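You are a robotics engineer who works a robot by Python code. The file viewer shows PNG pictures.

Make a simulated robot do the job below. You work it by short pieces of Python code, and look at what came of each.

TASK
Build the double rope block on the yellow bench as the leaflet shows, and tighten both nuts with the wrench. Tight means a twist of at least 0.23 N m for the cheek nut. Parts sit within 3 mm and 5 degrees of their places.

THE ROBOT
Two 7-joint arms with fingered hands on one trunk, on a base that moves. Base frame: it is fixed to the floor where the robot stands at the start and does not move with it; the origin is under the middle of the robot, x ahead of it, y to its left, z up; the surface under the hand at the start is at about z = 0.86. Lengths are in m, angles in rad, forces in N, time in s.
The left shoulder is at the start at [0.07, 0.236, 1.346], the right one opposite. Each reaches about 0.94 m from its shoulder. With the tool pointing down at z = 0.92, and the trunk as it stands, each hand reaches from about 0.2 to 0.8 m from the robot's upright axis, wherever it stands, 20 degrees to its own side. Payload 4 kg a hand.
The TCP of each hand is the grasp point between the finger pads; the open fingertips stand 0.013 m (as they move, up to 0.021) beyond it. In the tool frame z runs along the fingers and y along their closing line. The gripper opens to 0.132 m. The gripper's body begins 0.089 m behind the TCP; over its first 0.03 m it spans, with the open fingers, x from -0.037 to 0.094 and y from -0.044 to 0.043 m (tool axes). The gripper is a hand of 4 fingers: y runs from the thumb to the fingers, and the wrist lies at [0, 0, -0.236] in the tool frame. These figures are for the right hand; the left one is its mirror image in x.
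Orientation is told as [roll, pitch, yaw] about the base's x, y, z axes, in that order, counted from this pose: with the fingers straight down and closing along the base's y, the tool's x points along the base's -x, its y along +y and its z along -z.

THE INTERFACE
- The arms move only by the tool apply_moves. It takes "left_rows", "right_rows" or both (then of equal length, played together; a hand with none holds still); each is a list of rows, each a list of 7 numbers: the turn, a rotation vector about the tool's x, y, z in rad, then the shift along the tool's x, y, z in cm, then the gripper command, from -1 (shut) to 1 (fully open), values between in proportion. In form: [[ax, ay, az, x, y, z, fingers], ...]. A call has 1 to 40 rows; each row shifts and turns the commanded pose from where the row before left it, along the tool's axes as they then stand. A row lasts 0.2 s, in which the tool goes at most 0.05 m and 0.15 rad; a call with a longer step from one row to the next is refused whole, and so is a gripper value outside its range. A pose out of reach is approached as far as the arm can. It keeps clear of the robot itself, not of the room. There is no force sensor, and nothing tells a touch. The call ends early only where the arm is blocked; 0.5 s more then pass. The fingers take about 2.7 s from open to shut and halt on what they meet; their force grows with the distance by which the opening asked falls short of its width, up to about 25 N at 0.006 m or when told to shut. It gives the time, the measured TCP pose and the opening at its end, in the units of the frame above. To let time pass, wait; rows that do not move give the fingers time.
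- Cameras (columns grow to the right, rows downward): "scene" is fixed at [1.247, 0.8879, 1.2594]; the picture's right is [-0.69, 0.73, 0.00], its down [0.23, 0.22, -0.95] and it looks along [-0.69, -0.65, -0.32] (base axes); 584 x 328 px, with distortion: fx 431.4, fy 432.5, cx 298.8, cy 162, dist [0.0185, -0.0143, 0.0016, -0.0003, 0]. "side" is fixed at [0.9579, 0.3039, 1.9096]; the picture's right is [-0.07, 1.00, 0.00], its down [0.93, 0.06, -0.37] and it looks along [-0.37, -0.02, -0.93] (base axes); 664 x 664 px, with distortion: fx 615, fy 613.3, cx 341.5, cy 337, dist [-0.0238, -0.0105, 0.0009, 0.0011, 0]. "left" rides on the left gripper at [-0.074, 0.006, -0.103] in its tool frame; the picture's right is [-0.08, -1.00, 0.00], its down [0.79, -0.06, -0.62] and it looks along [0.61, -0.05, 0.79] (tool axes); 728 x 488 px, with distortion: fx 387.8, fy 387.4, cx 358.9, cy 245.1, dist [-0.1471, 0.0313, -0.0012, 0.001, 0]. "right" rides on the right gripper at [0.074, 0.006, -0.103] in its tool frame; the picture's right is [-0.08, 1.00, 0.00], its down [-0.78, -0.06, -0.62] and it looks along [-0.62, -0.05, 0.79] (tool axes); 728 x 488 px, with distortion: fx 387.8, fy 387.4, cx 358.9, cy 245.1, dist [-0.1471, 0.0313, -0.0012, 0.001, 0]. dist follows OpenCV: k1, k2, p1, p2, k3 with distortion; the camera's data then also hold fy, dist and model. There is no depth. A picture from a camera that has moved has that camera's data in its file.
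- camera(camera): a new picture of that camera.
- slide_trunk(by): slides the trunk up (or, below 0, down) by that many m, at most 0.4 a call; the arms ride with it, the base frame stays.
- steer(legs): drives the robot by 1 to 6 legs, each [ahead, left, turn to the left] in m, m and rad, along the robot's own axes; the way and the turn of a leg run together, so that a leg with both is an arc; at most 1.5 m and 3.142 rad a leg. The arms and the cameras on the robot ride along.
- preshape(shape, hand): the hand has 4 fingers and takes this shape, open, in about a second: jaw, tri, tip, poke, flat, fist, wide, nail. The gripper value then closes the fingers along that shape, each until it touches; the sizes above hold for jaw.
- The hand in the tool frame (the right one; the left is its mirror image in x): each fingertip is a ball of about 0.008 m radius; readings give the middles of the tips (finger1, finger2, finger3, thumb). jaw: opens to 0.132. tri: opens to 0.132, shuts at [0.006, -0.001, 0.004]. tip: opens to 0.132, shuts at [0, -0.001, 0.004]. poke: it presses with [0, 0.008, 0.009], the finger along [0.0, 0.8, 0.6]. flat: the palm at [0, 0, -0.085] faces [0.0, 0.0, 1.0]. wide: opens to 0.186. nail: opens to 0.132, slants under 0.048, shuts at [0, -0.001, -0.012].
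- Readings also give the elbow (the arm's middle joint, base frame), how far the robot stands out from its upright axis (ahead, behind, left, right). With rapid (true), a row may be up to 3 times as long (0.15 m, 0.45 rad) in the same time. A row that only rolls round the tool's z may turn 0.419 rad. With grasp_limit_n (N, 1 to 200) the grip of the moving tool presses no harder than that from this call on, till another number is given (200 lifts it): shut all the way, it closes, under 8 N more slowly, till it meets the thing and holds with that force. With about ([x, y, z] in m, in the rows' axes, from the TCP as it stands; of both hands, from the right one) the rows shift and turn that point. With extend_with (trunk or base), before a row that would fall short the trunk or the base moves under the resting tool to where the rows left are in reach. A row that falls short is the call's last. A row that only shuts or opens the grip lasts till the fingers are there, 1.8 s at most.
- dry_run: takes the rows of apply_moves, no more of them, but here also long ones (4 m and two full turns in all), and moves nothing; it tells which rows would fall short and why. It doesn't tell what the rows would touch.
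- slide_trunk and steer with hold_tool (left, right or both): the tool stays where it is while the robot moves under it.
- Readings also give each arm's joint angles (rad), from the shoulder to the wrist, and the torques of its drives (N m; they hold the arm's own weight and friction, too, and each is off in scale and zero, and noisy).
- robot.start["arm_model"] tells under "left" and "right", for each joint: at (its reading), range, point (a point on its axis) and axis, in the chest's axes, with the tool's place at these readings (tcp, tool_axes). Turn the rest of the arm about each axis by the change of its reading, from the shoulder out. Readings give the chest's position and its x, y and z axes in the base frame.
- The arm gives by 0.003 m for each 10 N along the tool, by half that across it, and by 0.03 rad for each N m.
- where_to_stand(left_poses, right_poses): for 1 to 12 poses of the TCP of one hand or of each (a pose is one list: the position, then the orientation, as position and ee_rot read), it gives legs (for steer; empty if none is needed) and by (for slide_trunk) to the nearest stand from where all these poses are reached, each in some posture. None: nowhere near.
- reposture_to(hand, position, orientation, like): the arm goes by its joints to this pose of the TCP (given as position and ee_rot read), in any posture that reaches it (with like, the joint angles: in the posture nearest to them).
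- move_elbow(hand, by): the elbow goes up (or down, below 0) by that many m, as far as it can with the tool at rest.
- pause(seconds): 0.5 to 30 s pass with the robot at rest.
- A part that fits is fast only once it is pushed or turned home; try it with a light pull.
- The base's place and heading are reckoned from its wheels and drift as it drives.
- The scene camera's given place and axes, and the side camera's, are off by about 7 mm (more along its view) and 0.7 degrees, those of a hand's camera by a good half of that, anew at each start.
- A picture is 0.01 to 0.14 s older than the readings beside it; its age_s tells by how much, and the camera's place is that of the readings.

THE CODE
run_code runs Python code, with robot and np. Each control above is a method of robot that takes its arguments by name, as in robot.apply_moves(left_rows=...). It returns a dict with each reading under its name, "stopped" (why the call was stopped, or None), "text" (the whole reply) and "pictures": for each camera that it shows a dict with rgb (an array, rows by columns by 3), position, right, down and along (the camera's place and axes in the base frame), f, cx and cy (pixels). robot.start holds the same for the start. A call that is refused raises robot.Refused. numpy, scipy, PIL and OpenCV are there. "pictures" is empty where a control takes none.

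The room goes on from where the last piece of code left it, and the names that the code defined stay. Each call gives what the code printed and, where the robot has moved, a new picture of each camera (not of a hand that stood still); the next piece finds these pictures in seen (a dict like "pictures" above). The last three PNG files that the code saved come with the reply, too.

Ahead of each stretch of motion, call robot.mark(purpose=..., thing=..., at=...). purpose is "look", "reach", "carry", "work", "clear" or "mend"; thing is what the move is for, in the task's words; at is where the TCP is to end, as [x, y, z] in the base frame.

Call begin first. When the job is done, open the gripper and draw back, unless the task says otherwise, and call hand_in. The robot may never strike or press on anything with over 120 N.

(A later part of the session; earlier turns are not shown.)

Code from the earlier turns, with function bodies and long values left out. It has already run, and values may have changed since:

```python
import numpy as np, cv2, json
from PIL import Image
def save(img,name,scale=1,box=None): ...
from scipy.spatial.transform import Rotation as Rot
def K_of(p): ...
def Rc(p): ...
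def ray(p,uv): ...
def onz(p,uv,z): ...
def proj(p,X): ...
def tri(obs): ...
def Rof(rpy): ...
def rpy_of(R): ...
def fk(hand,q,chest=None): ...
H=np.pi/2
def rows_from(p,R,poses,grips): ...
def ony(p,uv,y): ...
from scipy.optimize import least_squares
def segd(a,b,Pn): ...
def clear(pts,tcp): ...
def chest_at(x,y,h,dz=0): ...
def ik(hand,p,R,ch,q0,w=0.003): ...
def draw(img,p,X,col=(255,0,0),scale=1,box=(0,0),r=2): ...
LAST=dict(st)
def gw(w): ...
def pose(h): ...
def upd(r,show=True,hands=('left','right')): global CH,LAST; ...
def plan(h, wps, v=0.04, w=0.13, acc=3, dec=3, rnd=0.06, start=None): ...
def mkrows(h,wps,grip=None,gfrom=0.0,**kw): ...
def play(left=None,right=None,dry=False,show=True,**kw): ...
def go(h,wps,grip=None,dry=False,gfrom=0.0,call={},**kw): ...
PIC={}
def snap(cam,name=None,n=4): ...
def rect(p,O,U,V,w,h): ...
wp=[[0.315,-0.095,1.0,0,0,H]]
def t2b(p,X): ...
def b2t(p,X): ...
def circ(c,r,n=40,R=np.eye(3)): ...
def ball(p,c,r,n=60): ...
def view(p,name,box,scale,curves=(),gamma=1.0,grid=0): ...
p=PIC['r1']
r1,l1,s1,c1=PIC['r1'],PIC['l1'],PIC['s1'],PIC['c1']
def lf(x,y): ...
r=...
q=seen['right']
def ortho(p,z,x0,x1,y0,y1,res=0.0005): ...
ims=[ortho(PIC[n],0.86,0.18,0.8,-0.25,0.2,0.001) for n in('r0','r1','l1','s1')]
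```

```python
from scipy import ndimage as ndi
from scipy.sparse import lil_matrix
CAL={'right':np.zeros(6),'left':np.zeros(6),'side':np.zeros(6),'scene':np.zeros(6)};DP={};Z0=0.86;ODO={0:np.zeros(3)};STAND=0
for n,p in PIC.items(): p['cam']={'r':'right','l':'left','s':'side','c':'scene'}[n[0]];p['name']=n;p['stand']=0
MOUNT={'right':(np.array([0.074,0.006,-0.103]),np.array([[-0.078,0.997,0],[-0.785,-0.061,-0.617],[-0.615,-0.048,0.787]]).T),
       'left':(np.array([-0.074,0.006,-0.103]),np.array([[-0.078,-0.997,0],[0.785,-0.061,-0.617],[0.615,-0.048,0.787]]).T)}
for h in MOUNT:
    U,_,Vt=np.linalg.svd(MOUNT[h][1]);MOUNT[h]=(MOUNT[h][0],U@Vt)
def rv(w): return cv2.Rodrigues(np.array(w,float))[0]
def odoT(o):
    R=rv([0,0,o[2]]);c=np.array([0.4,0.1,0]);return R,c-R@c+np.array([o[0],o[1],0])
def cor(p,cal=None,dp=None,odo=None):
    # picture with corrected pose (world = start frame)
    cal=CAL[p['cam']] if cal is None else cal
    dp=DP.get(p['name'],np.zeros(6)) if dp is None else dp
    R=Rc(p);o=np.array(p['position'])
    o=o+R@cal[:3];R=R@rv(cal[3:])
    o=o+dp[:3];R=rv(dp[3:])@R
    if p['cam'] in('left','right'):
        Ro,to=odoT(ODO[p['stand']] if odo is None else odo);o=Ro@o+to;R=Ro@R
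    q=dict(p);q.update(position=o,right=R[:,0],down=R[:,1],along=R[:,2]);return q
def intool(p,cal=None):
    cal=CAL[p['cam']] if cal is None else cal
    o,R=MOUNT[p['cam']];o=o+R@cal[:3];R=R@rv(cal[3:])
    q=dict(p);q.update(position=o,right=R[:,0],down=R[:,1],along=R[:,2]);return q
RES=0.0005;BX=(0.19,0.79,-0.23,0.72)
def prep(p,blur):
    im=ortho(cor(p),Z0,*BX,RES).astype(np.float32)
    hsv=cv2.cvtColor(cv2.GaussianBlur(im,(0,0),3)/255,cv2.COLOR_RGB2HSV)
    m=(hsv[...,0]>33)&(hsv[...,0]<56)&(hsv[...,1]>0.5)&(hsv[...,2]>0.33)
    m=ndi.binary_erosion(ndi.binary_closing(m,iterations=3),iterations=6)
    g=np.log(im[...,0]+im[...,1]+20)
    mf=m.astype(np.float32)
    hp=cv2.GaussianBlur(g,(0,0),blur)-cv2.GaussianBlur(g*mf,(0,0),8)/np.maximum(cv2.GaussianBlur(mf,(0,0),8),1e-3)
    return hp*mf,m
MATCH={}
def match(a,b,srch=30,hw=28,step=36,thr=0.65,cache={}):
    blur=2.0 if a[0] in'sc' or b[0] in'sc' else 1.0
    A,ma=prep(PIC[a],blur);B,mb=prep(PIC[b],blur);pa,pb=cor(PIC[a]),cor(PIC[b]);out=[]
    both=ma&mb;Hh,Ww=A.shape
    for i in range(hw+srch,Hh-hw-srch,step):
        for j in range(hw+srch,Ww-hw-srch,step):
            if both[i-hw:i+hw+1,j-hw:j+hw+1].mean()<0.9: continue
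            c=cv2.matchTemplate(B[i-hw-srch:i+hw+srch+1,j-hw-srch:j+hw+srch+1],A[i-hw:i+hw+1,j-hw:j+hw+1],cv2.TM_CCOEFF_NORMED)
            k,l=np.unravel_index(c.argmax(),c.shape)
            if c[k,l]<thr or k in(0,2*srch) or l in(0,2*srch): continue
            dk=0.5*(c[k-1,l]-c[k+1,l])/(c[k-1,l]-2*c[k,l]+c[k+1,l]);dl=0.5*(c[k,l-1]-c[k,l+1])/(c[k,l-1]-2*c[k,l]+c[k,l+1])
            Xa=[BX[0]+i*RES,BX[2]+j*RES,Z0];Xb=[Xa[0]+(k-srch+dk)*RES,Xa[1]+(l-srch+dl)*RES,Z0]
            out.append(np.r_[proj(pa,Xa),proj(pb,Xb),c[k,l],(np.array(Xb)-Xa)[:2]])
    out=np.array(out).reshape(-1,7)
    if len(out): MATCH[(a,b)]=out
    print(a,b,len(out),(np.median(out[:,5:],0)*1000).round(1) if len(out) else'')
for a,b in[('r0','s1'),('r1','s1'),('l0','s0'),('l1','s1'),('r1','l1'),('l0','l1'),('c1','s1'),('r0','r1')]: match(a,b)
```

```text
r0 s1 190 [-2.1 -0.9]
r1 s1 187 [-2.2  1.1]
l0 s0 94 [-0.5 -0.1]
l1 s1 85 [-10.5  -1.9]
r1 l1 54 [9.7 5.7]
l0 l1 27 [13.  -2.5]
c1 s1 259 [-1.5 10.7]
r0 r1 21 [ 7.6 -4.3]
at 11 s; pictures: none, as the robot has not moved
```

```python
FEAT={}   # name -> list of (pic,uv,sigma_px)
TIPOBS=[] # (pic, tip index, uv, sigma)
def sp_(x,y,box,s): return (box[0]+(x+.5)/s-.5,box[1]+(y+.5)/s-.5)
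FEAT['studR']=[('r1',(259.2,80.2),1),('l1',lf(925,215),1),('s1',sp_(177,383,(120,180),10),.7)]
FEAT['axle']=[('r1',sp_(347,214,(220,140),5),.7),('l1',lf(622,267),1),('s1',sp_(484,413,(120,180),10),.7)]
FEAT['studL']=[('r1',sp_(441,659,(220,140),5),.7),('l1',lf(372,292),1),('s1',sp_(768,398,(120,180),10),.7)]
FEAT['sp1']=[('r1',sp_(1097,223,(220,140),5),.7),('l1',lf(533,875),1),('s1',sp_(756,156,(120,180),10),.7)]
TIPOBS+=[('r1',1,(469,206),3),('r1',3,(266,217),3)]
XF={}
def BA(sp=0.0004,sr=0.0012,maxn=60,verbose=True):
    global Z0
    names=sorted({n for k in MATCH for n in k}|{o[0] for v in FEAT.values() for o in v});hn=[n for n in names if n[0] in'rl']
    cams=['right','left','side','scene'];fn=list(FEAT);stands=[s for s in ODO if s>0]
    for f in fn:
        if f not in XF: XF[f]=tri([(cor(PIC[n]),uv) for n,uv,_ in FEAT[f]])[0]
    x0=np.r_[np.concatenate([CAL[c] for c in cams]),Z0,np.concatenate([DP.get(n,np.zeros(6)) for n in hn]),np.concatenate([XF[f] for f in fn]+[np.zeros(0)]),np.concatenate([ODO[s] for s in stands]+[np.zeros(0)])]
    def unp(x):
        cal={c:x[6*i:6*i+6] for i,c in enumerate(cams)};z=x[24];k=25
        dp={n:x[k+6*i:k+6*i+6] for i,n in enumerate(hn)};k+=6*len(hn)
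        X={f:x[k+3*i:k+3*i+3] for i,f in enumerate(fn)};k+=3*len(fn)
        od={0:np.zeros(3),**{s:x[k+3*i:k+3*i+3] for i,s in enumerate(stands)}}
        return cal,z,dp,X,od
    M={}
    for k,m in MATCH.items():
        m=m[np.linspace(0,len(m)-1,min(len(m),maxn)).astype(int)]
        M[k]=[ray(PIC[n],m[:,2*i:2*i+2])@Rc(PIC[n]) for i,n in enumerate(k)]
    def res(x,parts=False):
        cal,z,dp,X,od=unp(x);out={}
        Pc={n:cor(PIC[n],cal[PIC[n]['cam']],dp.get(n,np.zeros(6)),od[PIC[n]['stand']]) for n in names}
        RR={n:np.c_[q['right'],q['down'],q['along']] for n,q in Pc.items()}
        for k,(da,db) in M.items():
            g=[]
            for n,d in zip(k,(da,db)):
                d=d@RR[n].T;o=Pc[n]['position'];g.append((o+d*((z-o[2])/d[:,2])[:,None])[:,:2])
            sg=0.0015 if'c'in(k[0][0],k[1][0]) else 0.0006 if's'in(k[0][0],k[1][0]) else 0.0003
            out[k]=((g[0]-g[1])/sg).ravel()
        for f in fn: out[f]=np.concatenate([(proj(Pc[n],X[f])-uv)/s for n,uv,s in FEAT[f]])
        out['tips']=np.concatenate([(proj(intool(PIC[n],cal[PIC[n]['cam']]),PIC[n]['tips'][i])-uv)/s for n,i,uv,s in TIPOBS])
        out['prior']=np.concatenate([cal[c]/(np.r_[[.004]*3,[.007]*3] if c in('left','right') else np.r_[.007,.007,.012,[.012]*3]) for c in cams]+[[(z-0.86)/0.005]])
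        out['dp']=np.concatenate([dp[n]/np.r_[[sp]*3,[sr]*3] for n in hn])
        if stands: out['odo']=np.concatenate([od[s]/0.02 for s in stands])
        return out if parts else np.concatenate(list(out.values()))
    s=least_squares(res,x0,loss='soft_l1',f_scale=2.0,x_scale=0.001,max_nfev=25)
    cal,z,dp,X,od=unp(s.x);CAL.update(cal);DP.update(dp);XF.update(X);ODO.update(od);Z0=z
    sd=np.sqrt(np.diag(np.linalg.inv(s.jac.T@s.jac)))
    if verbose:
        for i,c in enumerate(cams): print(c,(CAL[c]*1000).round(1),'+-',(sd[6*i:6*i+6]*1000).round(1))
        print('Z0',round(Z0,4),round(sd[24],4),'odo',{k:v for k,v in ODO.items() if k})
        print({str(k):round(float(np.sqrt(np.median(v**2))*1.48),2) for k,v in res(s.x,True).items()})
        for f in fn: print(f,XF[f])
        for n in hn: print(n,(DP[n]*1000).round(1))
BA()
p=intool(PIC['r1']);view(p,'a.png',(220,140,520,290),5,[ball(p,p['tips'][i],0.008) for i in(1,3)],gamma=0.6,grid=20)
p=intool(PIC['l1']);view(p,'b.png',(60,100,660,300),2.5,[ball(p,p['tips'][i],0.008) for i in range(4)],gamma=0.6,grid=20)
```

```text
right [-2.7  3.2  5.   2.4  2.3 -1.2] +- [0.4 0.7 1.1 1.  1.3 1.2]
left [ -1.    3.4 -12.2  10.2   1.9   1.7] +- [0.3 0.9 1.1 1.3 1.2 1.3]
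side [ 4.2 -3.5 -6.9 -5.9 -4.6 -0.7] +- [1.1 1.3 1.7 0.9 0.8 1. ]
scene [  6.1  -2.5 -12.7  -4.6  -1.5  -4.2] +- [1.9 1.6 1.7 1.  1.8 0.6]
Z0 0.8612 0.0013 odo {}
{"('r0', 's1')": 0.27, "('r1', 's1')": 0.52, "('l0', 's0')": 0.28, "('l1', 's1')": 0.34, "('r1', 'l1')": 0.63, "('l0', 'l1')": 0.39, "('c1', 's1')": 0.39, "('r0', 'r1')": 0.39, 'studR': 0.38, 'axle': 0.24, 'studL': 0.1, 'sp1': 0.16, 'tips': 1.1, 'prior': 0.57, 'dp': 0.51}
studR [ 0.3578 -0.1235  0.9263]
axle [ 0.3557 -0.0672  0.9178]
studL [ 0.3533 -0.0111  0.9264]
sp1 [ 0.2685 -0.0383  0.8789]
l0 [ 0.1 -0.1 -0.2  1.2 -0.5 -1. ]
l1 [ 0.1 -0.1  0.3  1.2 -0.3  1. ]
r0 [-0.1  0.2  0.1  0.2  0.3 -0.6]
r1 [-0.   0.1 -0.2  0.1  0.1  0.8]
at 11 s; pictures: a.png, b.png
```

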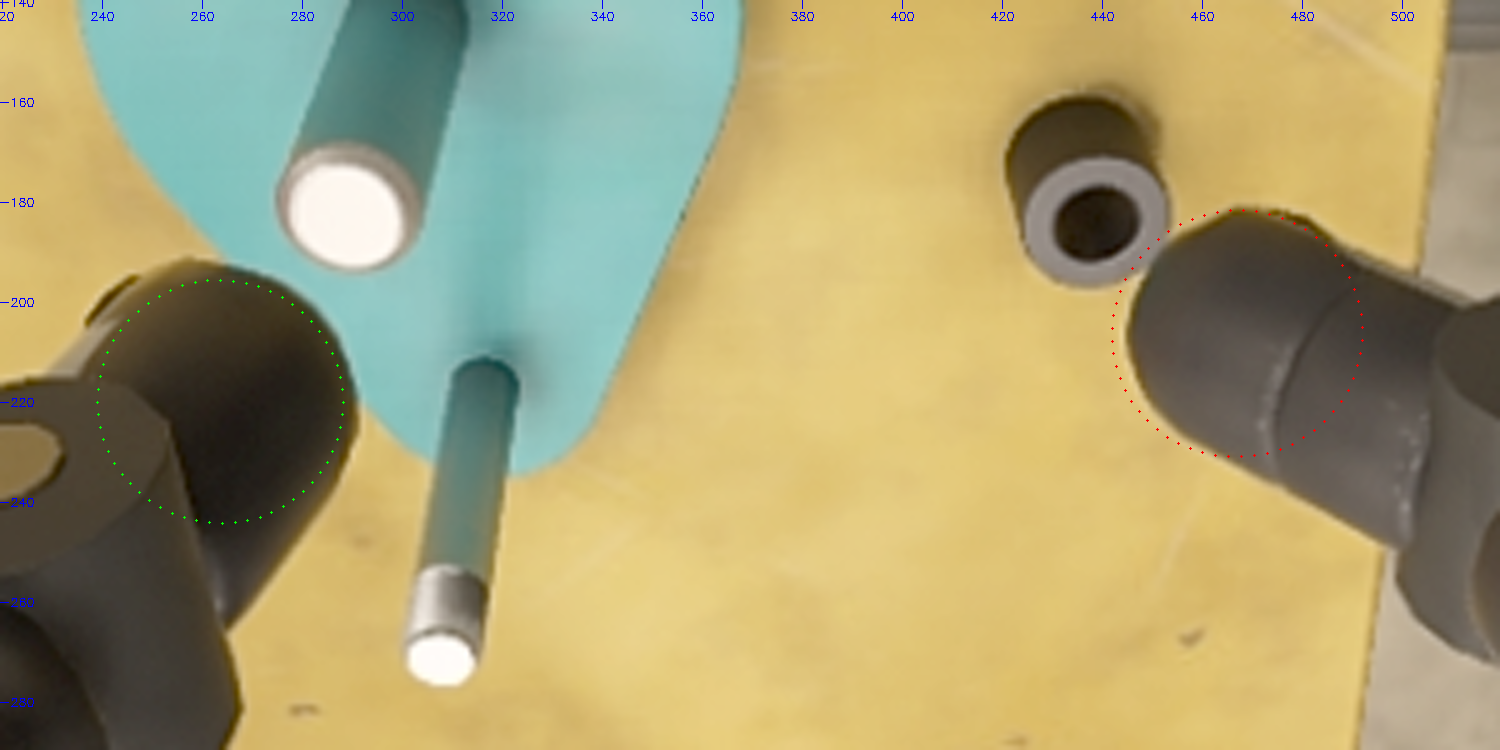

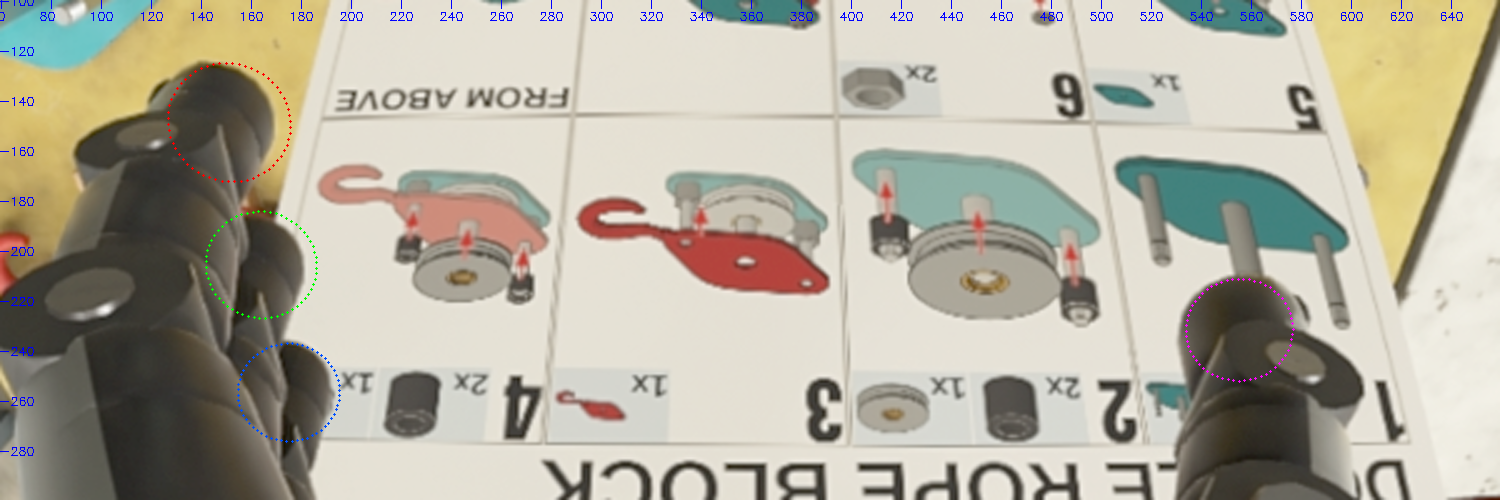

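```python
_snap=snap
def snap(cam,name=None,n=4):
    p=_snap(cam,name,n);p['cam']=cam;p['name']=name or'tmp';p['stand']=STAND;return p
def dia(p,z,a,b): return np.linalg.norm(onz(p,a,z)-onz(p,b,z))
p=cor(PIC['r1']);b=(220,140)
print('spacer OD',dia(p,0.879,sp_(1023,226,b,5),sp_(1170,218,b,5)),'ID',dia(p,0.879,sp_(1053,226,b,5),sp_(1140,220,b,5)))
print('axle',dia(p,0.916,sp_(275,200,b,5),sp_(423,208,b,5)),'stud',dia(p,0.925,sp_(404,655,b,5),sp_(481,658,b,5)))
go('right',[[0.2695,-0.0383,0.94,0,0,H],[0.2695,-0.0383,0.905,0,0,H]],grip=gw(0.036),v=0.03)
p=snap('right','r2');match('r2','r1');match('r2','s1')
q=intool(p);view(q,'a.png',(220,100,520,290),5,[ball(q,p['tips'][i],0.008) for i in(1,3)],gamma=0.6,grid=20)
print(p['tips'],proj(cor(p),XF['sp1']))
```

```text
spacer OD 0.019178995293308024 ID 0.011346206714082258
axle 0.016020760340351478 stud 0.009378082018241547
right [0.2704, -0.0373, 0.906] [0.002, -0.001, 1.57] gap 0.0361 q [1.637, 0.091, -2.122, 2.279, -1.094, -0.293, 0.527] clr 0.128
t 13.2 chest z 1.3439
r2 r1 84 [-2.5  1.4]
r2 s1 91 [-2.   1.6]
[[ 0.0221  0.1008 -0.0098]
 [ 0.0004  0.0257  0.0056]
 [-0.023   0.1002 -0.0106]
 [ 0.0002 -0.0287  0.0023]] [373.4824 180.4708]
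at 13 s; pictures: scene, right, side, a.png
```

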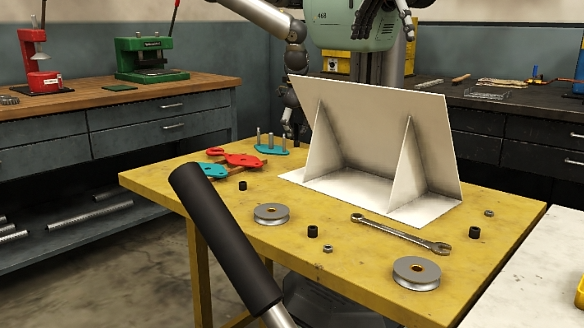

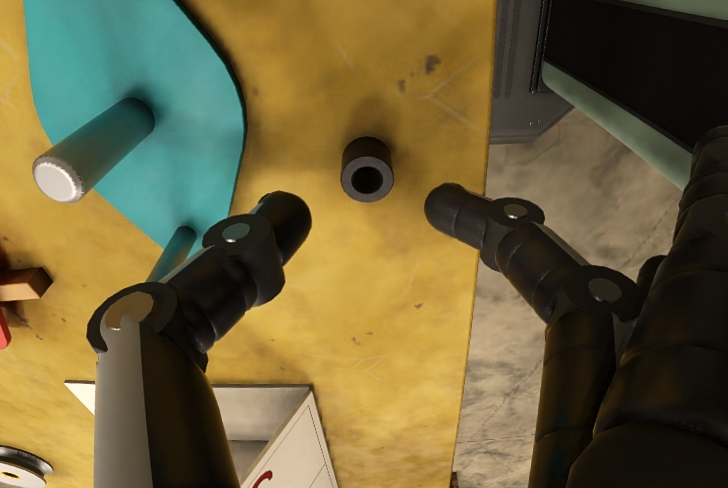

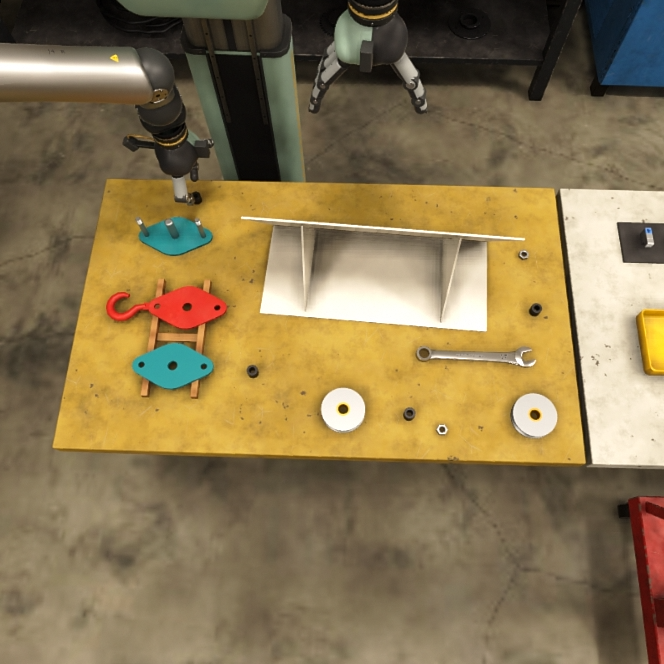

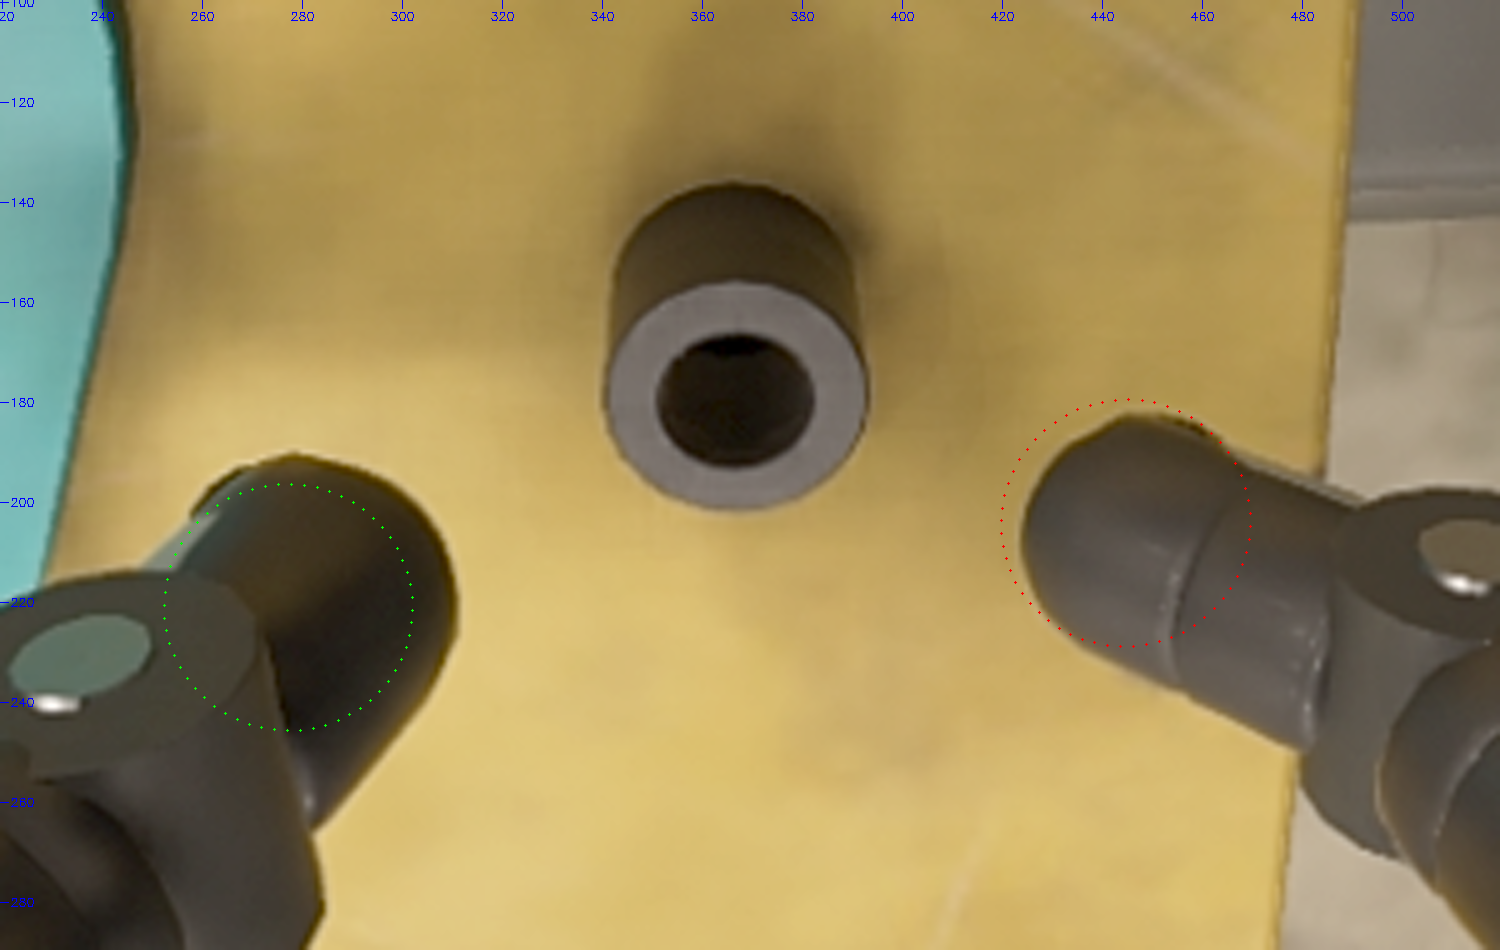

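```python
def fuse(p):
    if p['cam'] not in MOUNT or'raw'in p: return p
    o,Rm=MOUNT[p['cam']];Rt=Rof(p['rpy']);o2=p['tcp']+Rt@o;R2=Rt@Rm;R1=Rc(p);o1=np.array(p['position'])
    p['raw']=(o1,R1,o2,R2)
    R=R1@rv(0.5*Rot.from_matrix(R1.T@R2).as_rotvec())
    p.update(position=(o1+o2)/2,right=R[:,0],down=R[:,1],along=R[:,2]);return p
for p in PIC.values(): fuse(p)
def snap(cam,name=None,n=4):
    p=_snap(cam,name,n);p['cam']=cam;p['name']=name or'tmp';p['stand']=STAND;return fuse(p)
FEAT['sp1'].append(('r2',sp_(736,399,(220,100),5),.7))
TIPOBS[:]=[('r1',1,(469,206),4),('r1',3,(264,218),4),('r2',1,(448,206),4),('r2',3,(283,219),4),('l1',1,(159,205),4),('l1',3,(554,232),4),('l1',0,(145,148),4),('l1',2,(172,256),4)]
FEAT['axle'].append(('r2',(57,181),1.5))
BA(sp=0.0007,sr=0.0018)
def tcp_true(p):
    q=cor(p);t=intool(p);R=Rc(q)@Rc(t).T
    return q['position']-R@t['position'],R
for n in('r0','r1','r2','l0','l1'):
    p=PIC[n];o,R=tcp_true(p);o1,R1,o2,R2=p['raw'];Rt1=R1@MOUNT[p['cam']][1].T
    print(n,'true',o,rpy_of(R),'read-true',((p['tcp']-o)*1000).round(1),((p['rpy']-rpy_of(R))*1000).round(1),'cam-true',((o1-Rt1@MOUNT[p['cam']][0]-o)*1000).round(1),((rpy_of(Rt1)-rpy_of(R))*1000).round(1))
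```

```text
right [-2.6  3.1  6.1  2.6  1.9 -1.2] +- [0.5 0.6 0.9 1.1 1.5 1.5]
left [ -0.2   3.1 -10.7  10.    1.8   1.7] +- [0.5 0.6 0.9 1.6 1.6 1.7]
side [ 4.2 -3.1 -4.1 -6.  -4.4 -0.5] +- [1.3 1.2 1.7 0.9 0.8 1.4]
scene [  5.9  -1.5 -10.9  -4.7  -1.3  -4.1] +- [2.3 1.4 2.  1.  2.  0.7]
Z0 0.8603 0.001 odo {}
{"('r0', 's1')": 0.31, "('r1', 's1')": 0.51, "('l0', 's0')": 0.28, "('l1', 's1')": 0.36, "('r1', 'l1')": 0.63, "('l0', 'l1')": 0.41, "('c1', 's1')": 0.39, "('r0', 'r1')": 0.35, "('r2', 'r1')": 0.35, "('r2', 's1')": 0.47, 'studR': 0.37, 'axle': 0.5, 'studL': 0.09, 'sp1': 0.09, 'tips': 0.5, 'prior': 0.55, 'dp': 0.44}
studR [ 0.3584 -0.1225  0.9253]
axle [ 0.3562 -0.0661  0.9163]
studL [ 0.3539 -0.0103  0.9254]
sp1 [ 0.2693 -0.0375  0.878 ]
l0 [ 0.5 -0.2  0.1  1.3 -0.7 -0.5]
l1 [ 0.1 -0.6  0.1  1.  -0.   0.2]
r0 [-0.1  0.6 -0.3  0.1 -0.2 -0.6]
r1 [ 0.3  0.4 -0.1 -0.9  0.1  0.2]
r2 [-0.8 -0.2  0.1  0.4  0.7  0.9]
r0 true [ 0.5591 -0.0298  1.0929] [-0.0011  0.0019 -0.0005] read-true [-0.1 -0.2  0. ] [0.1 1.1 0.5] cam-true [ 0.3 -0.9  0.5] [-0.4 -0.7  0.7]
r1 true [ 0.3142 -0.0947  0.9989] [-0.0043  0.0022  1.5705] read-true [-0.  -0.  -0.4] [ 0.3 -2.2  0.5] cam-true [-0.6 -0.6  0.7] [-0.5  0.4 -0.8]
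r2 true [ 0.2701 -0.0383  0.9058] [ 0.0027 -0.0014  1.5711] read-true [0.3 1.  0.2] [-0.7  0.4 -1.1] cam-true [ 1.6 -0.6 -0.4] [-0.6  0.4 -0.8]
l0 true [0.359  0.4295 1.0681] [ 0.0003  0.0001 -0.0007] read-true [ 0.3  0.8 -0.4] [-1.3  0.9 -0.3] cam-true [-1.4 -0.8  0.4] [-1.2  0.5  1.3]
l1 true [0.3187 0.2984 1.2216] [-0.0017  0.002   3.0535] read-true [-0.   0.5 -0.3] [0.7 0.  0.5] cam-true [-0.3  0.5  0.1] [ 1.4  0.1 -0.9]
at 13 s; pictures: none, as the robot has not moved
```

```python
EST={}
def read_world(h):
    Ro,to=odoT(ODO[STAND]);e=np.array(LAST[h+'_ee_rot']);return np.r_[Ro@np.array(LAST[h+'_position'])+to,e+[0,0,ODO[STAND][2]]]
def pose(h):
    e=EST[h] if h in EST else read_world(h);return e[:3].copy(),e[3:].copy()
def dead(e,rows):
    p,R=e[:3].copy(),Rof(e[3:])
    for r in rows: p=p+R@np.array(r[3:6])/100;R=R@rv(r[:3])
    return np.r_[p,rpy_of(R)]
_play=play
def play(left=None,right=None,dry=False,show=True,contact=False,**kw):
    if dry: return _play(left,right,dry=True)
    pl={h:dead(np.r_[pose(h)],x) for h,x in(('left',left),('right',right)) if x is not None}
    r=_play(left,right,show=show,**kw)
    for h,e in pl.items():
        m=read_world(h);d=m-e;d[5]=(d[5]+np.pi)%(2*np.pi)-np.pi
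        if show: print(' read-plan',(d*1000).round(1))
        EST[h]=e if contact and not r.get('stopped') else(e+0.4*d if np.abs(d[:3]).max()<0.004 and np.abs(d[3:]).max()<0.02 else m)
    return r
def setest(p):
    o,R=tcp_true(p);EST[p['cam']]=np.r_[o,rpy_of(R)];return EST[p['cam']]
def grip(h,g,n=1,**kw): return play(**{h:[[0.]*6+[g]]*n},**kw)
setest(PIC['r2'])
go('right',[[0.2688,-0.0375,0.8765,0,0,H]],v=0.012,acc=1,dec=2)
grip('right',-1,grasp_limit_n=12)
p=snap('right','r3');print(p['tips'])
q=cor(p);view(q,'a.png',(250,130,490,290),6,[circ(XF['sp1'],0.0096),circ(XF['sp1'],0.0057),circ(XF['sp1']-[0,0,0.0177],0.0096)],gamma=0.6,grid=20)
```

```text
right [0.2677, -0.0374, 0.8762] [0.002, -0.001, 1.57] gap 0.0361 q [1.578, 0.066, -2.189, 2.215, -1.047, -0.351, 0.482] clr 0.125
t 14.5 chest z 1.3447
 read-plan [-1.1  0.1 -0.3  2.  -1.  -0.8]
right [0.268, -0.0377, 0.8757] [0.002, -0.001, 1.57] gap 0.0166 q [1.578, 0.068, -2.19, 2.215, -1.045, -0.353, 0.478] clr 0.125
t 16.2 chest z 1.3447
 read-plan [-0.4 -0.2 -0.7  1.2 -0.6 -0.5]
[[ 0.0225  0.094  -0.0053]
 [ 0.0003  0.0148  0.0049]
 [-0.0231  0.094  -0.0045]
 [ 0.0001 -0.0166  0.0034]]
at 16 s; pictures: scene, right, side, a.png
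```

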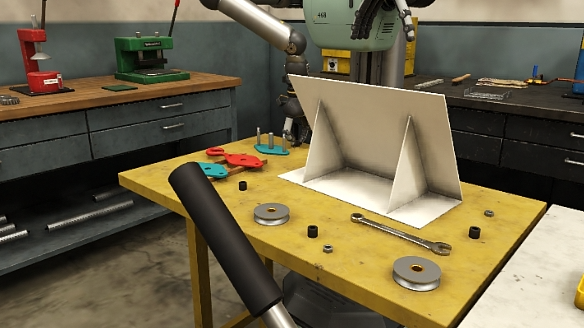

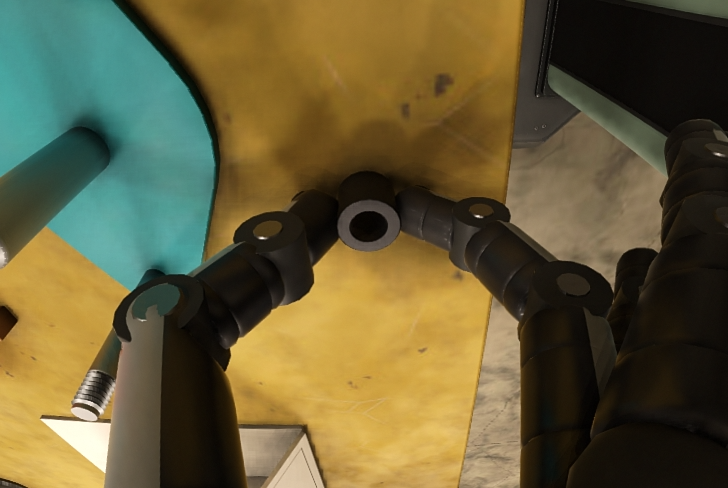

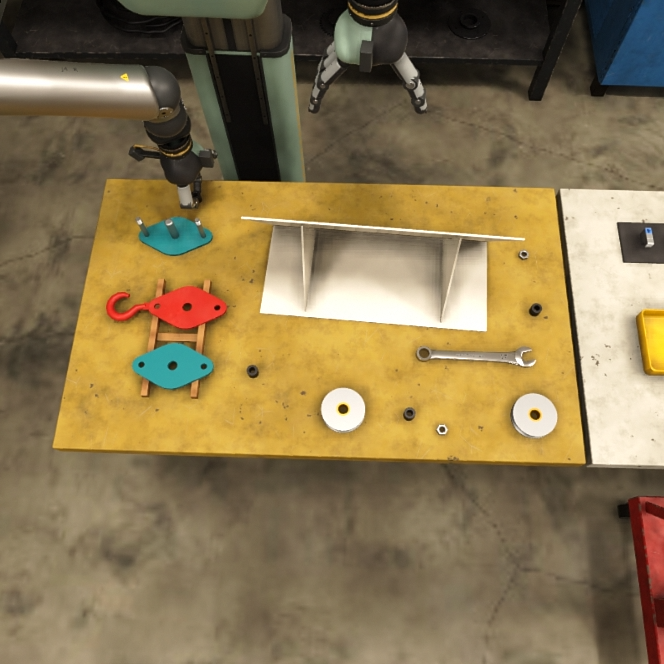

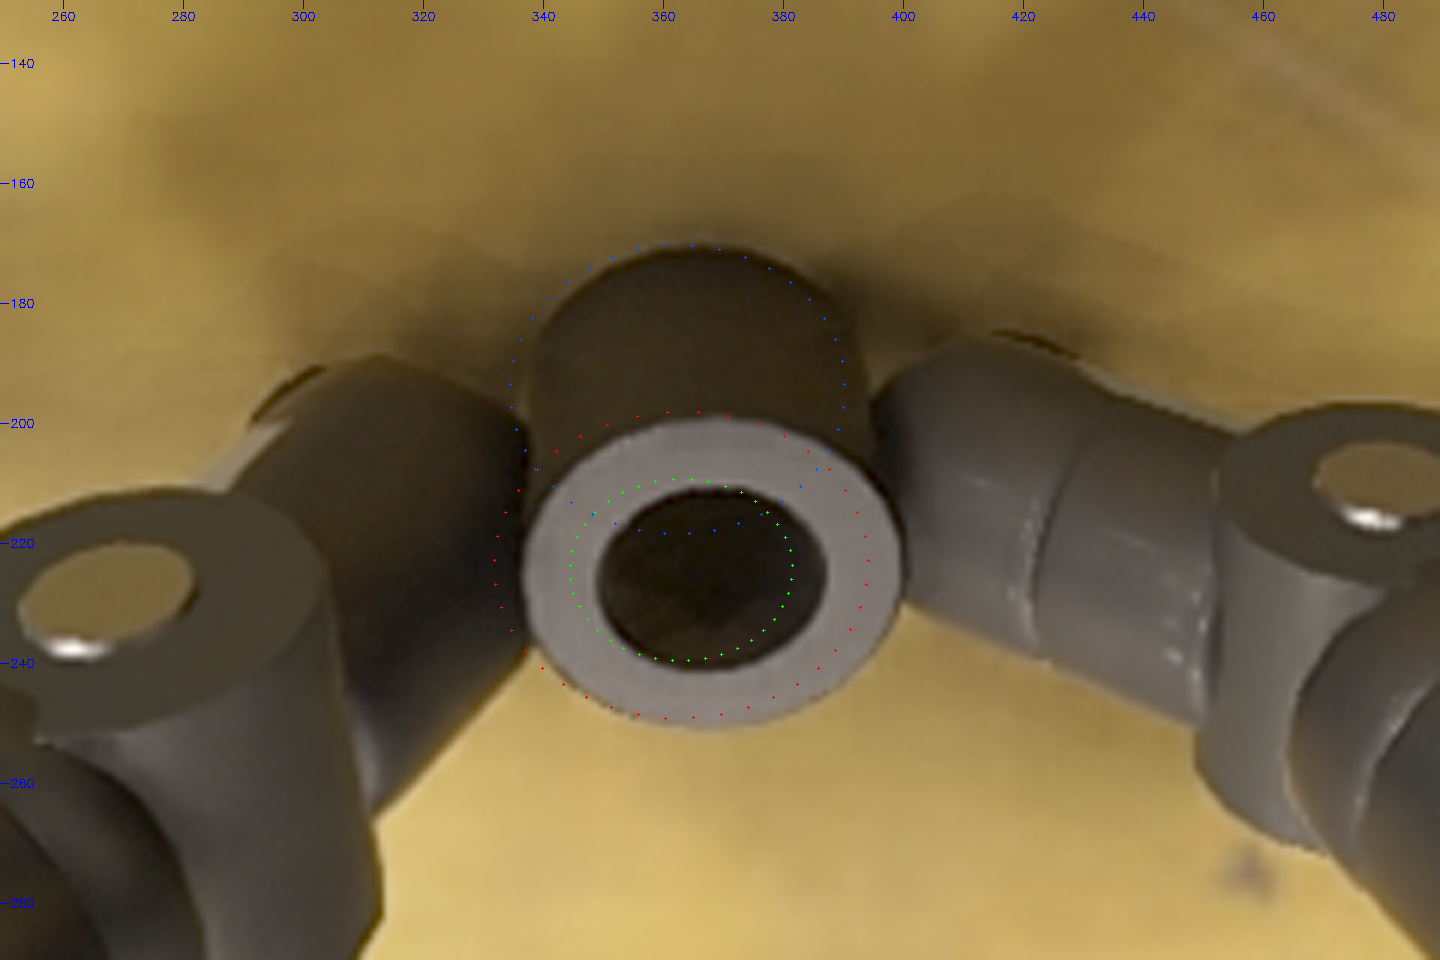

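```python
def localize(n,refs,verbose=True,srch=14,keep=True):
    p=PIC[n];DP.pop(n,None);obs=[]
    for r_ in refs:
        match(n,r_,srch=srch,hw=22,step=26,thr=0.6)
        m=MATCH.get((n,r_))
        if m is None: continue
        X=np.atleast_2d(onz(cor(PIC[r_]),m[:,2:4],Z0));d=ray(p,m[:,:2])@Rc(p);obs.append((X,d,0.0007 if r_[0]=='s' else 0.0003))
        if not keep: MATCH.pop((n,r_))
    def f(x):
        q=cor(p,dp=x);R=np.c_[q['right'],q['down'],q['along']];o=q['position'];out=[x/np.r_[[.0007]*3,[.0015]*3]]
        for X,d,s in obs:
            d=d@R.T;out.append(((o+d*((Z0-o[2])/d[:,2])[:,None]-X)[:,:2]/s).ravel())
        return np.concatenate(out)
    s=least_squares(f,np.zeros(6),loss='soft_l1',x_scale=0.001);DP[n]=s.x
    sd=np.sqrt(np.diag(np.linalg.inv(s.jac.T@s.jac)))
    e=setest(p)
    if verbose: print(n,'dp',(s.x*1000).round(1),'+-',(sd*1000).round(1),'res',round(np.median(np.abs(s.fun[6:]))*1.48,2) if obs else None,'TCP',e)
def edges(p,curves,rng,minc=2.0):
    img=cv2.GaussianBlur(np.sqrt(p['rgb'].astype(np.float32)*255),(0,0),0.6);out=[]
    t=np.arange(-rng,rng+.01,0.25)
    for c in curves:
        uv=proj(p,c);tg=np.gradient(uv,axis=0);nn=np.c_[tg[:,1],-tg[:,0]];nn/=np.linalg.norm(nn,axis=1,keepdims=True)
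        S_=(uv[:,None]+nn[:,None]*t[None,:,None]).astype(np.float32)
        v=cv2.remap(img,S_[...,0],S_[...,1],cv2.INTER_LINEAR,borderMode=cv2.BORDER_REPLICATE)
        g=np.linalg.norm(v[:,4:]-v[:,:-4],axis=2);g=ndi.gaussian_filter1d(g,1.5,axis=1);k=g.argmax(1);gm=g.max(1)
        ok=(gm>minc)&(k>0)&(k<g.shape[1]-1)&(uv[:,0]>2)&(uv[:,1]>2)&(uv[:,0]<img.shape[1]-3)&(uv[:,1]<img.shape[0]-3)
        out.append((uv+nn*t[k+2][:,None],nn,ok))
    return out
def fit(p,model,x0,sd,rngs=(6,4,2.5,2),minc=6.0,verbose=True):
    x0=np.array(x0,float);x=x0.copy();sd=np.array(sd,float)
    for rng in rngs:
        E=edges(p,model(x),rng,minc)
        def f(x):
            return np.concatenate([(((proj(p,c)-e)*n).sum(1)/0.5)[ok] for c,(e,n,ok) in zip(model(x),E)]+[(x-x0)/sd])
        s=least_squares(f,x,loss='cauchy' if rng<5 else'soft_l1',x_scale=sd);x=s.x
    if verbose: print('fit',x.round(4),'+-',np.sqrt(np.diag(np.linalg.inv(s.jac.T@s.jac))).round(4),'n',len(s.fun),'res px',round(np.median(np.abs(s.fun))*0.74,2))
    return x
def arc(c,r,a0,a1,n=24,R=np.eye(3)):
    a=np.linspace(a0,a1,n);return np.array(c)+r*np.c_[np.cos(a),np.sin(a),0*a]@R.T
SPR,SPI,SPH=0.0096,0.0057,0.0177
def spacer_w(p):
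    def m(x):
        R=rv([x[3],x[4],0]);c=x[:3];d=p['position']-c;a=np.arctan2(d[1],d[0])
        return[circ(c,SPR,48,R),circ(c,SPI,36,R),arc(c-SPH*R[:,2],SPR,a-1.1,a+1.1,24,R)]
    return m
localize('r3',['r2','r1'])
q=cor(PIC['r3'])
c0=onz(q,(368,226),0.878)
def mm(x):
    c=np.r_[x[:2],Z0+x[4]];d=q['position']-c;a=np.arctan2(d[1],d[0]);return[circ(c,x[2],48),circ(c,x[3],36),arc(np.r_[x[:2],Z0],x[2],a-1.1,a+1.1)]
x=fit(q,mm,[c0[0],c0[1],SPR,SPI,SPH],[.003,.003,.001,.001,.001]);SPR,SPI,SPH=x[2:]
def w2t(h,X): e=EST[h];return(np.array(X)-e[:3])@Rof(e[3:])
def t2w(h,X): e=EST[h];return e[:3]+np.array(X)@Rof(e[3:]).T
held=w2t('right',np.r_[x[:2],Z0+SPH]);print('spacer top in tool',held)
def tcp_for(X,held,rpy): return np.r_[np.array(X)-Rof(rpy)@held,rpy]
rpy=EST['right'][3:].copy()
tg=tcp_for(XF['studR']+[0,0,SPH+0.02],held,rpy)
robot.mark(purpose='carry',thing='first spacer',at=[float(v) for v in tg[:3]-[0,0,0.079]])
e=EST['right']
go('right',[np.r_[e[:2],0.965,rpy],tg],v=0.03,rnd=0.045)
p=snap('right','r4');localize('r4',['r1','r2']);q=cor(p)
x=fit(q,spacer_w(q),np.r_[t2w('right',held),0,0],[.002,.002,.0003,.05,.05]);print(w2t('right',x[:3]))
view(q,'a.png',(290,100,450,270),6,spacer_w(q)(x)+[circ(XF['studR'],0.0047)],gamma=0.6,grid=20)
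```

```text
r3 r2 188 [-0.3 -0.3]
r3 r1 124 [-0.2 -0.3]
r3 dp [ 0.1  0.3 -0.5  0.8  0.3  1.1] +- [0.  0.1 0.1 0.2 0.1 0.2] res 0.36 TCP [ 0.2684 -0.0374  0.8754  0.0027 -0.002   1.5704]
fit [ 0.2678 -0.0371  0.0097  0.0058  0.0183] +- [0.     0.0001 0.     0.     0.0001] n 108 res px 0.37
spacer top in tool [-0.0004  0.0007 -0.0032]
right [0.3588, -0.1218, 0.9622] [-0.001, 0.002, 1.571] gap 0.0 q [1.833, 0.466, -2.135, 2.293, -1.086, -0.108, 0.164] clr 0.2
t 18.7 chest z 1.3456
 read-plan [-0.2  1.1  1.8 -3.7  4.   0.6]
r4 r1 326 [ 0.3 -0.5]
r4 r2 119 [ 0.4 -0.4]
r4 dp [ 0.1 -0.1 -0.2 -0.1  0.1 -0.8] +- [0.  0.  0.1 0.1 0.1 0.1] res 0.43 TCP [ 0.3587 -0.1232  0.9622 -0.0017  0.0026  1.5703]
fit [ 0.3582 -0.1217  0.9654 -0.0105 -0.0657] +- [0.0001 0.0002 0.0003 0.0161 0.0176] n 27 res px 0.39
[-0.0014  0.0005 -0.0032]
at 19 s; pictures: scene, right, side, a.png
```

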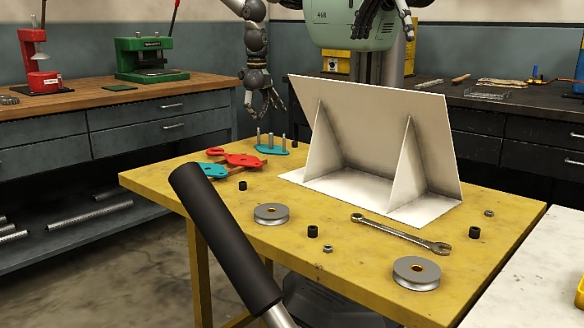

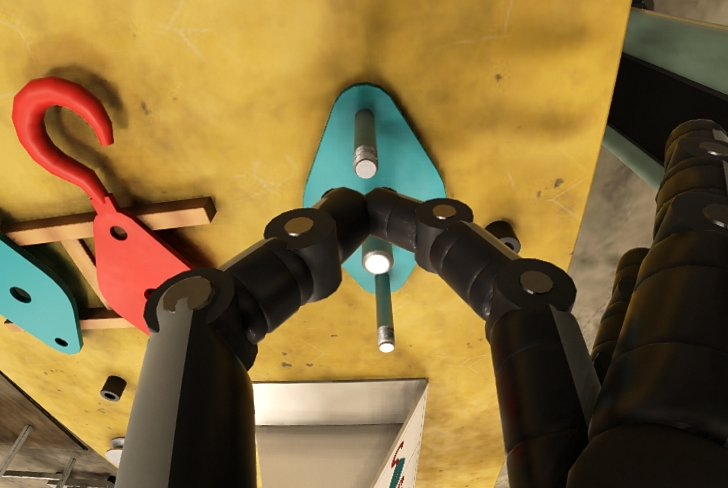

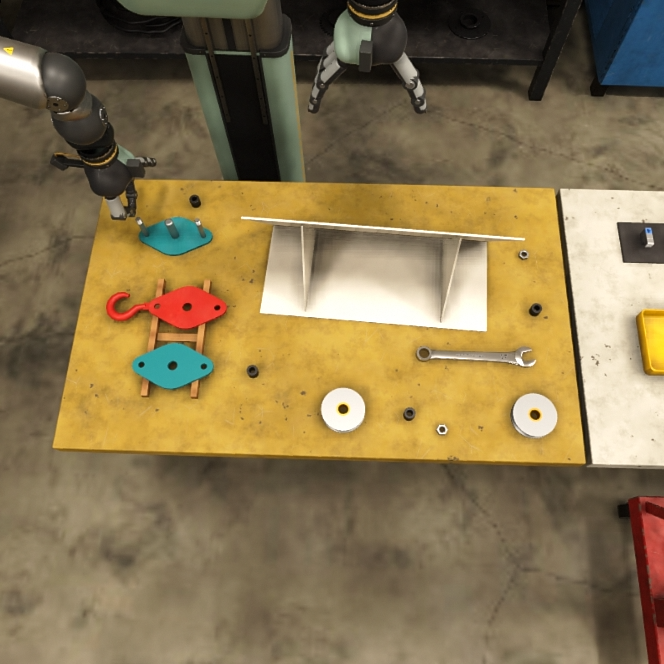

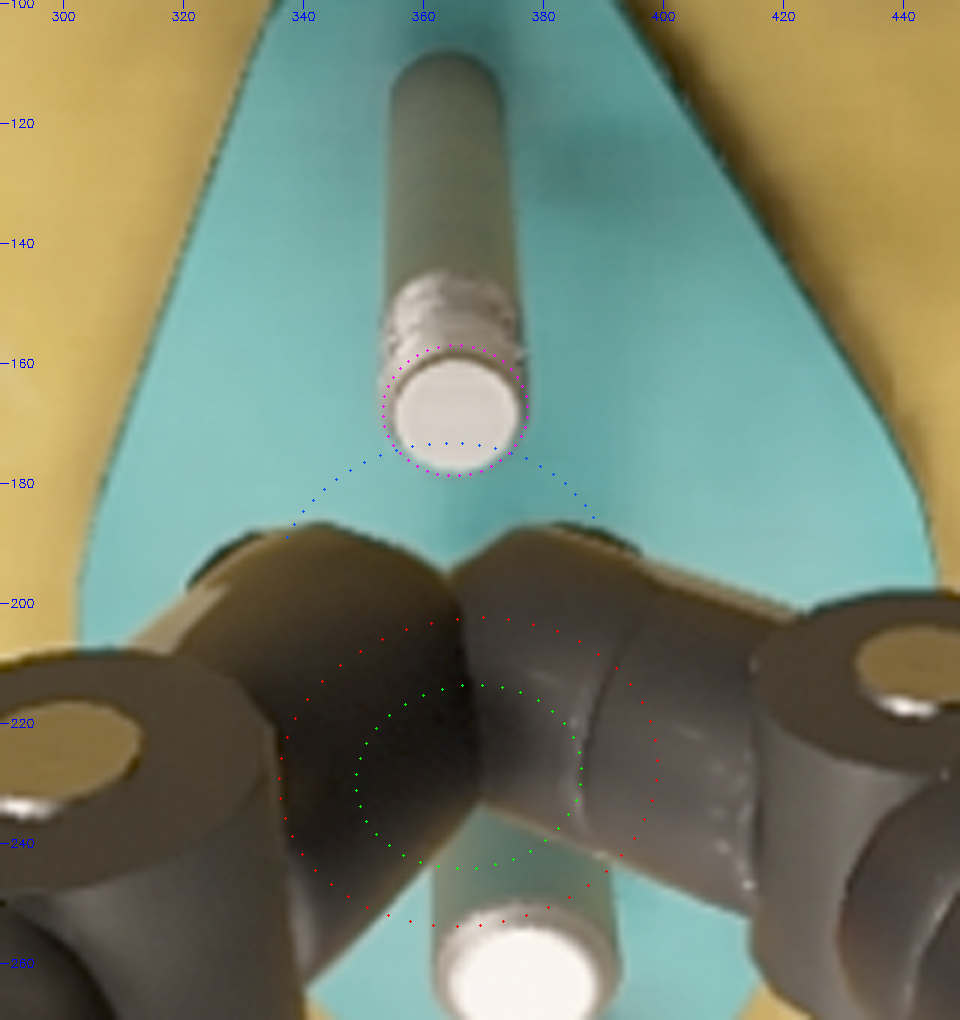

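```python
s2=snap('side','s2',8);c2=snap('scene','c2',8)
a=view(s2,None,(180,185,215,220),16,gamma=0.6);b=view(c2,None,(280,128,315,163),16,gamma=0.6);c=view(PIC['r4'],None,(470,200,540,270),8,gamma=0.6)
Image.fromarray(np.hstack([a,b,c])).save('a.png')
view(PIC['r3'],'b.png',(220,160,520,320),5,gamma=0.45)
```

```text
at 19 s; pictures: a.png, b.png
```

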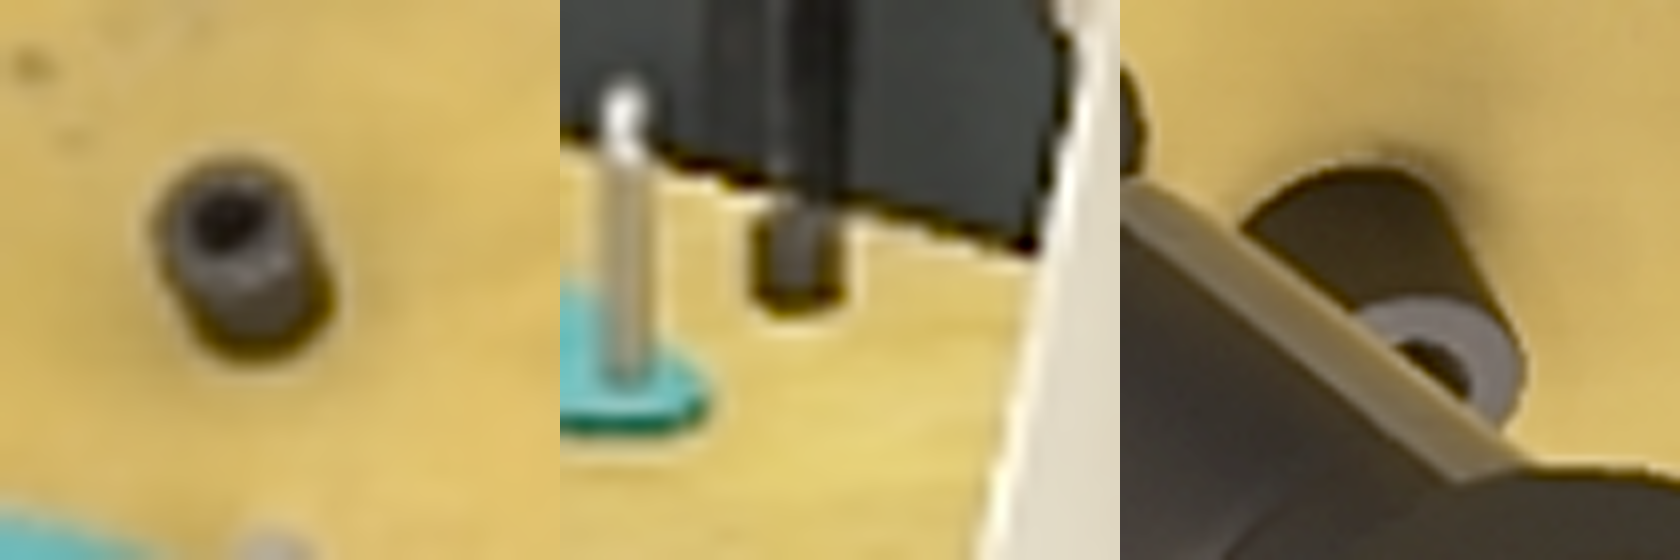

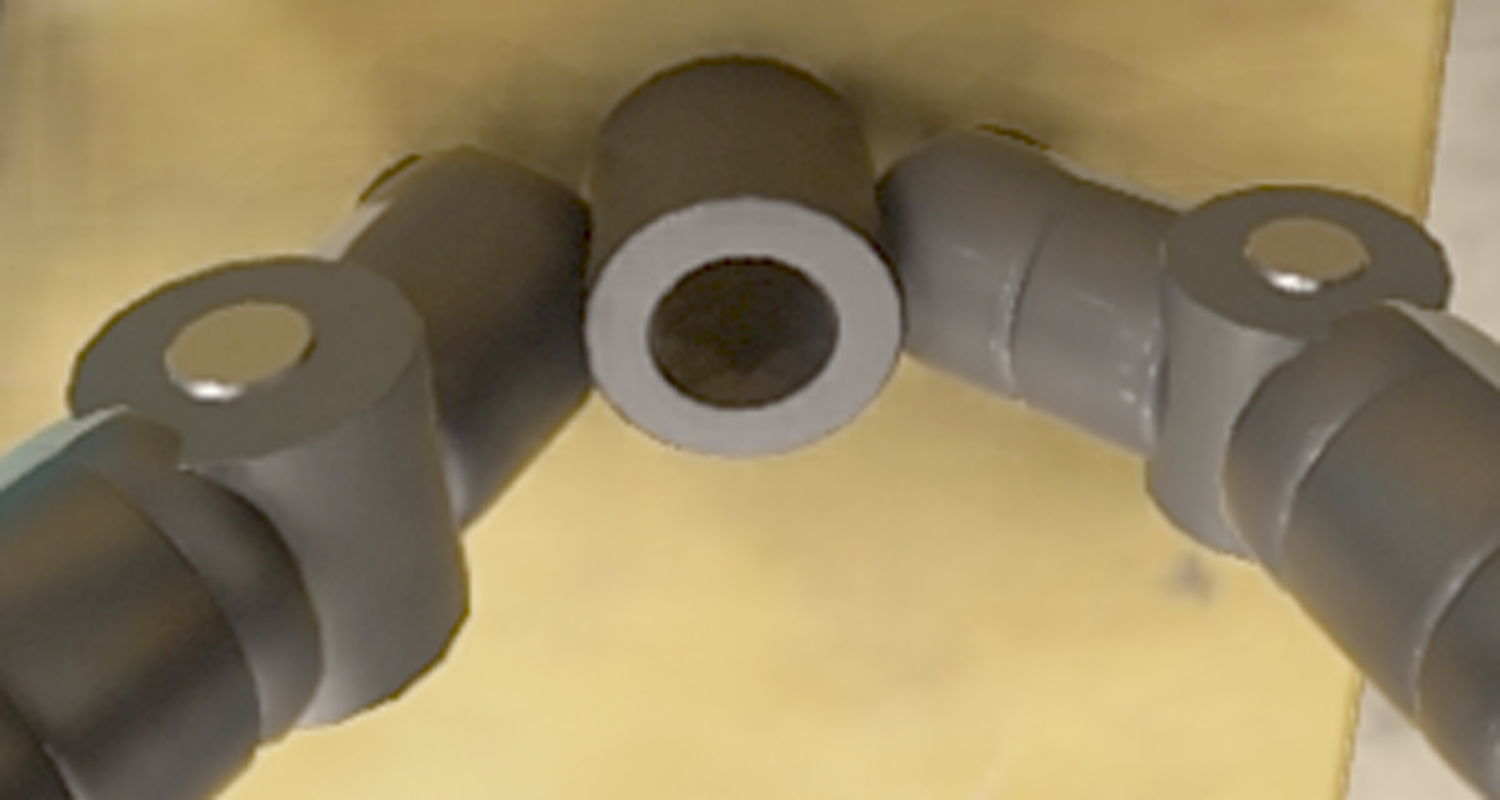

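```python
X=onz(cor(PIC['s2']),(193.5,198.4),Z0+SPH);print(X,onz(cor(PIC['r4']),(507,246),Z0+SPH))
robot.mark(purpose='mend',thing='first spacer',at=[float(X[0]),float(X[1]),0.874])
go('right',[[X[0]-0.001,X[1],0.965,0,0,H],[X[0]-0.001,X[1],0.9,0,0,H]],grip=gw(0.032),v=0.03,rnd=0.04)
p=snap('right','r5');localize('r5',['r1','r2']);q=cor(p)
x=fit(q,spacer_w(q),np.r_[X,0,0],[.003,.003,.0001,.002,.002],rngs=(9,5,3,2))
view(q,'a.png',(250,110,490,270),6,spacer_w(q)(x),gamma=0.6,grid=20);print(p['tips'])
```

```text
[ 0.2775 -0.039   0.8786] [ 0.2761 -0.0412  0.8786]
right [0.2755, -0.037, 0.9011] [0.003, 0.001, 1.571] gap 0.0315 q [1.621, 0.091, -2.145, 2.244, -1.075, -0.3, 0.49] clr 0.126
t 21.0 chest z 1.3485
 read-plan [-1.   2.   1.1  3.   1.   0.2]
r5 r1 171 [ 0.8 -1.5]
r5 r2 284 [ 0.6 -1.8]
r5 dp [ 0.9 -0.  -1.1  0.7  1.3 -0.1] +- [0.  0.  0.  0.1 0.1 0.1] res 0.33 TCP [ 0.2758 -0.0375  0.8997  0.004  -0.0005  1.5709]
fit [ 0.2773 -0.0381  0.878  -0.0098  0.0011] +- [0.     0.0002 0.0003 0.0043 0.0029] n 108 res px 0.21
[[ 0.023   0.1017 -0.012 ]
 [ 0.0004  0.0244  0.0053]
 [-0.0232  0.1015 -0.0125]
 [ 0.0001 -0.0252  0.0031]]
at 21 s; pictures: scene, right, side, a.png
```

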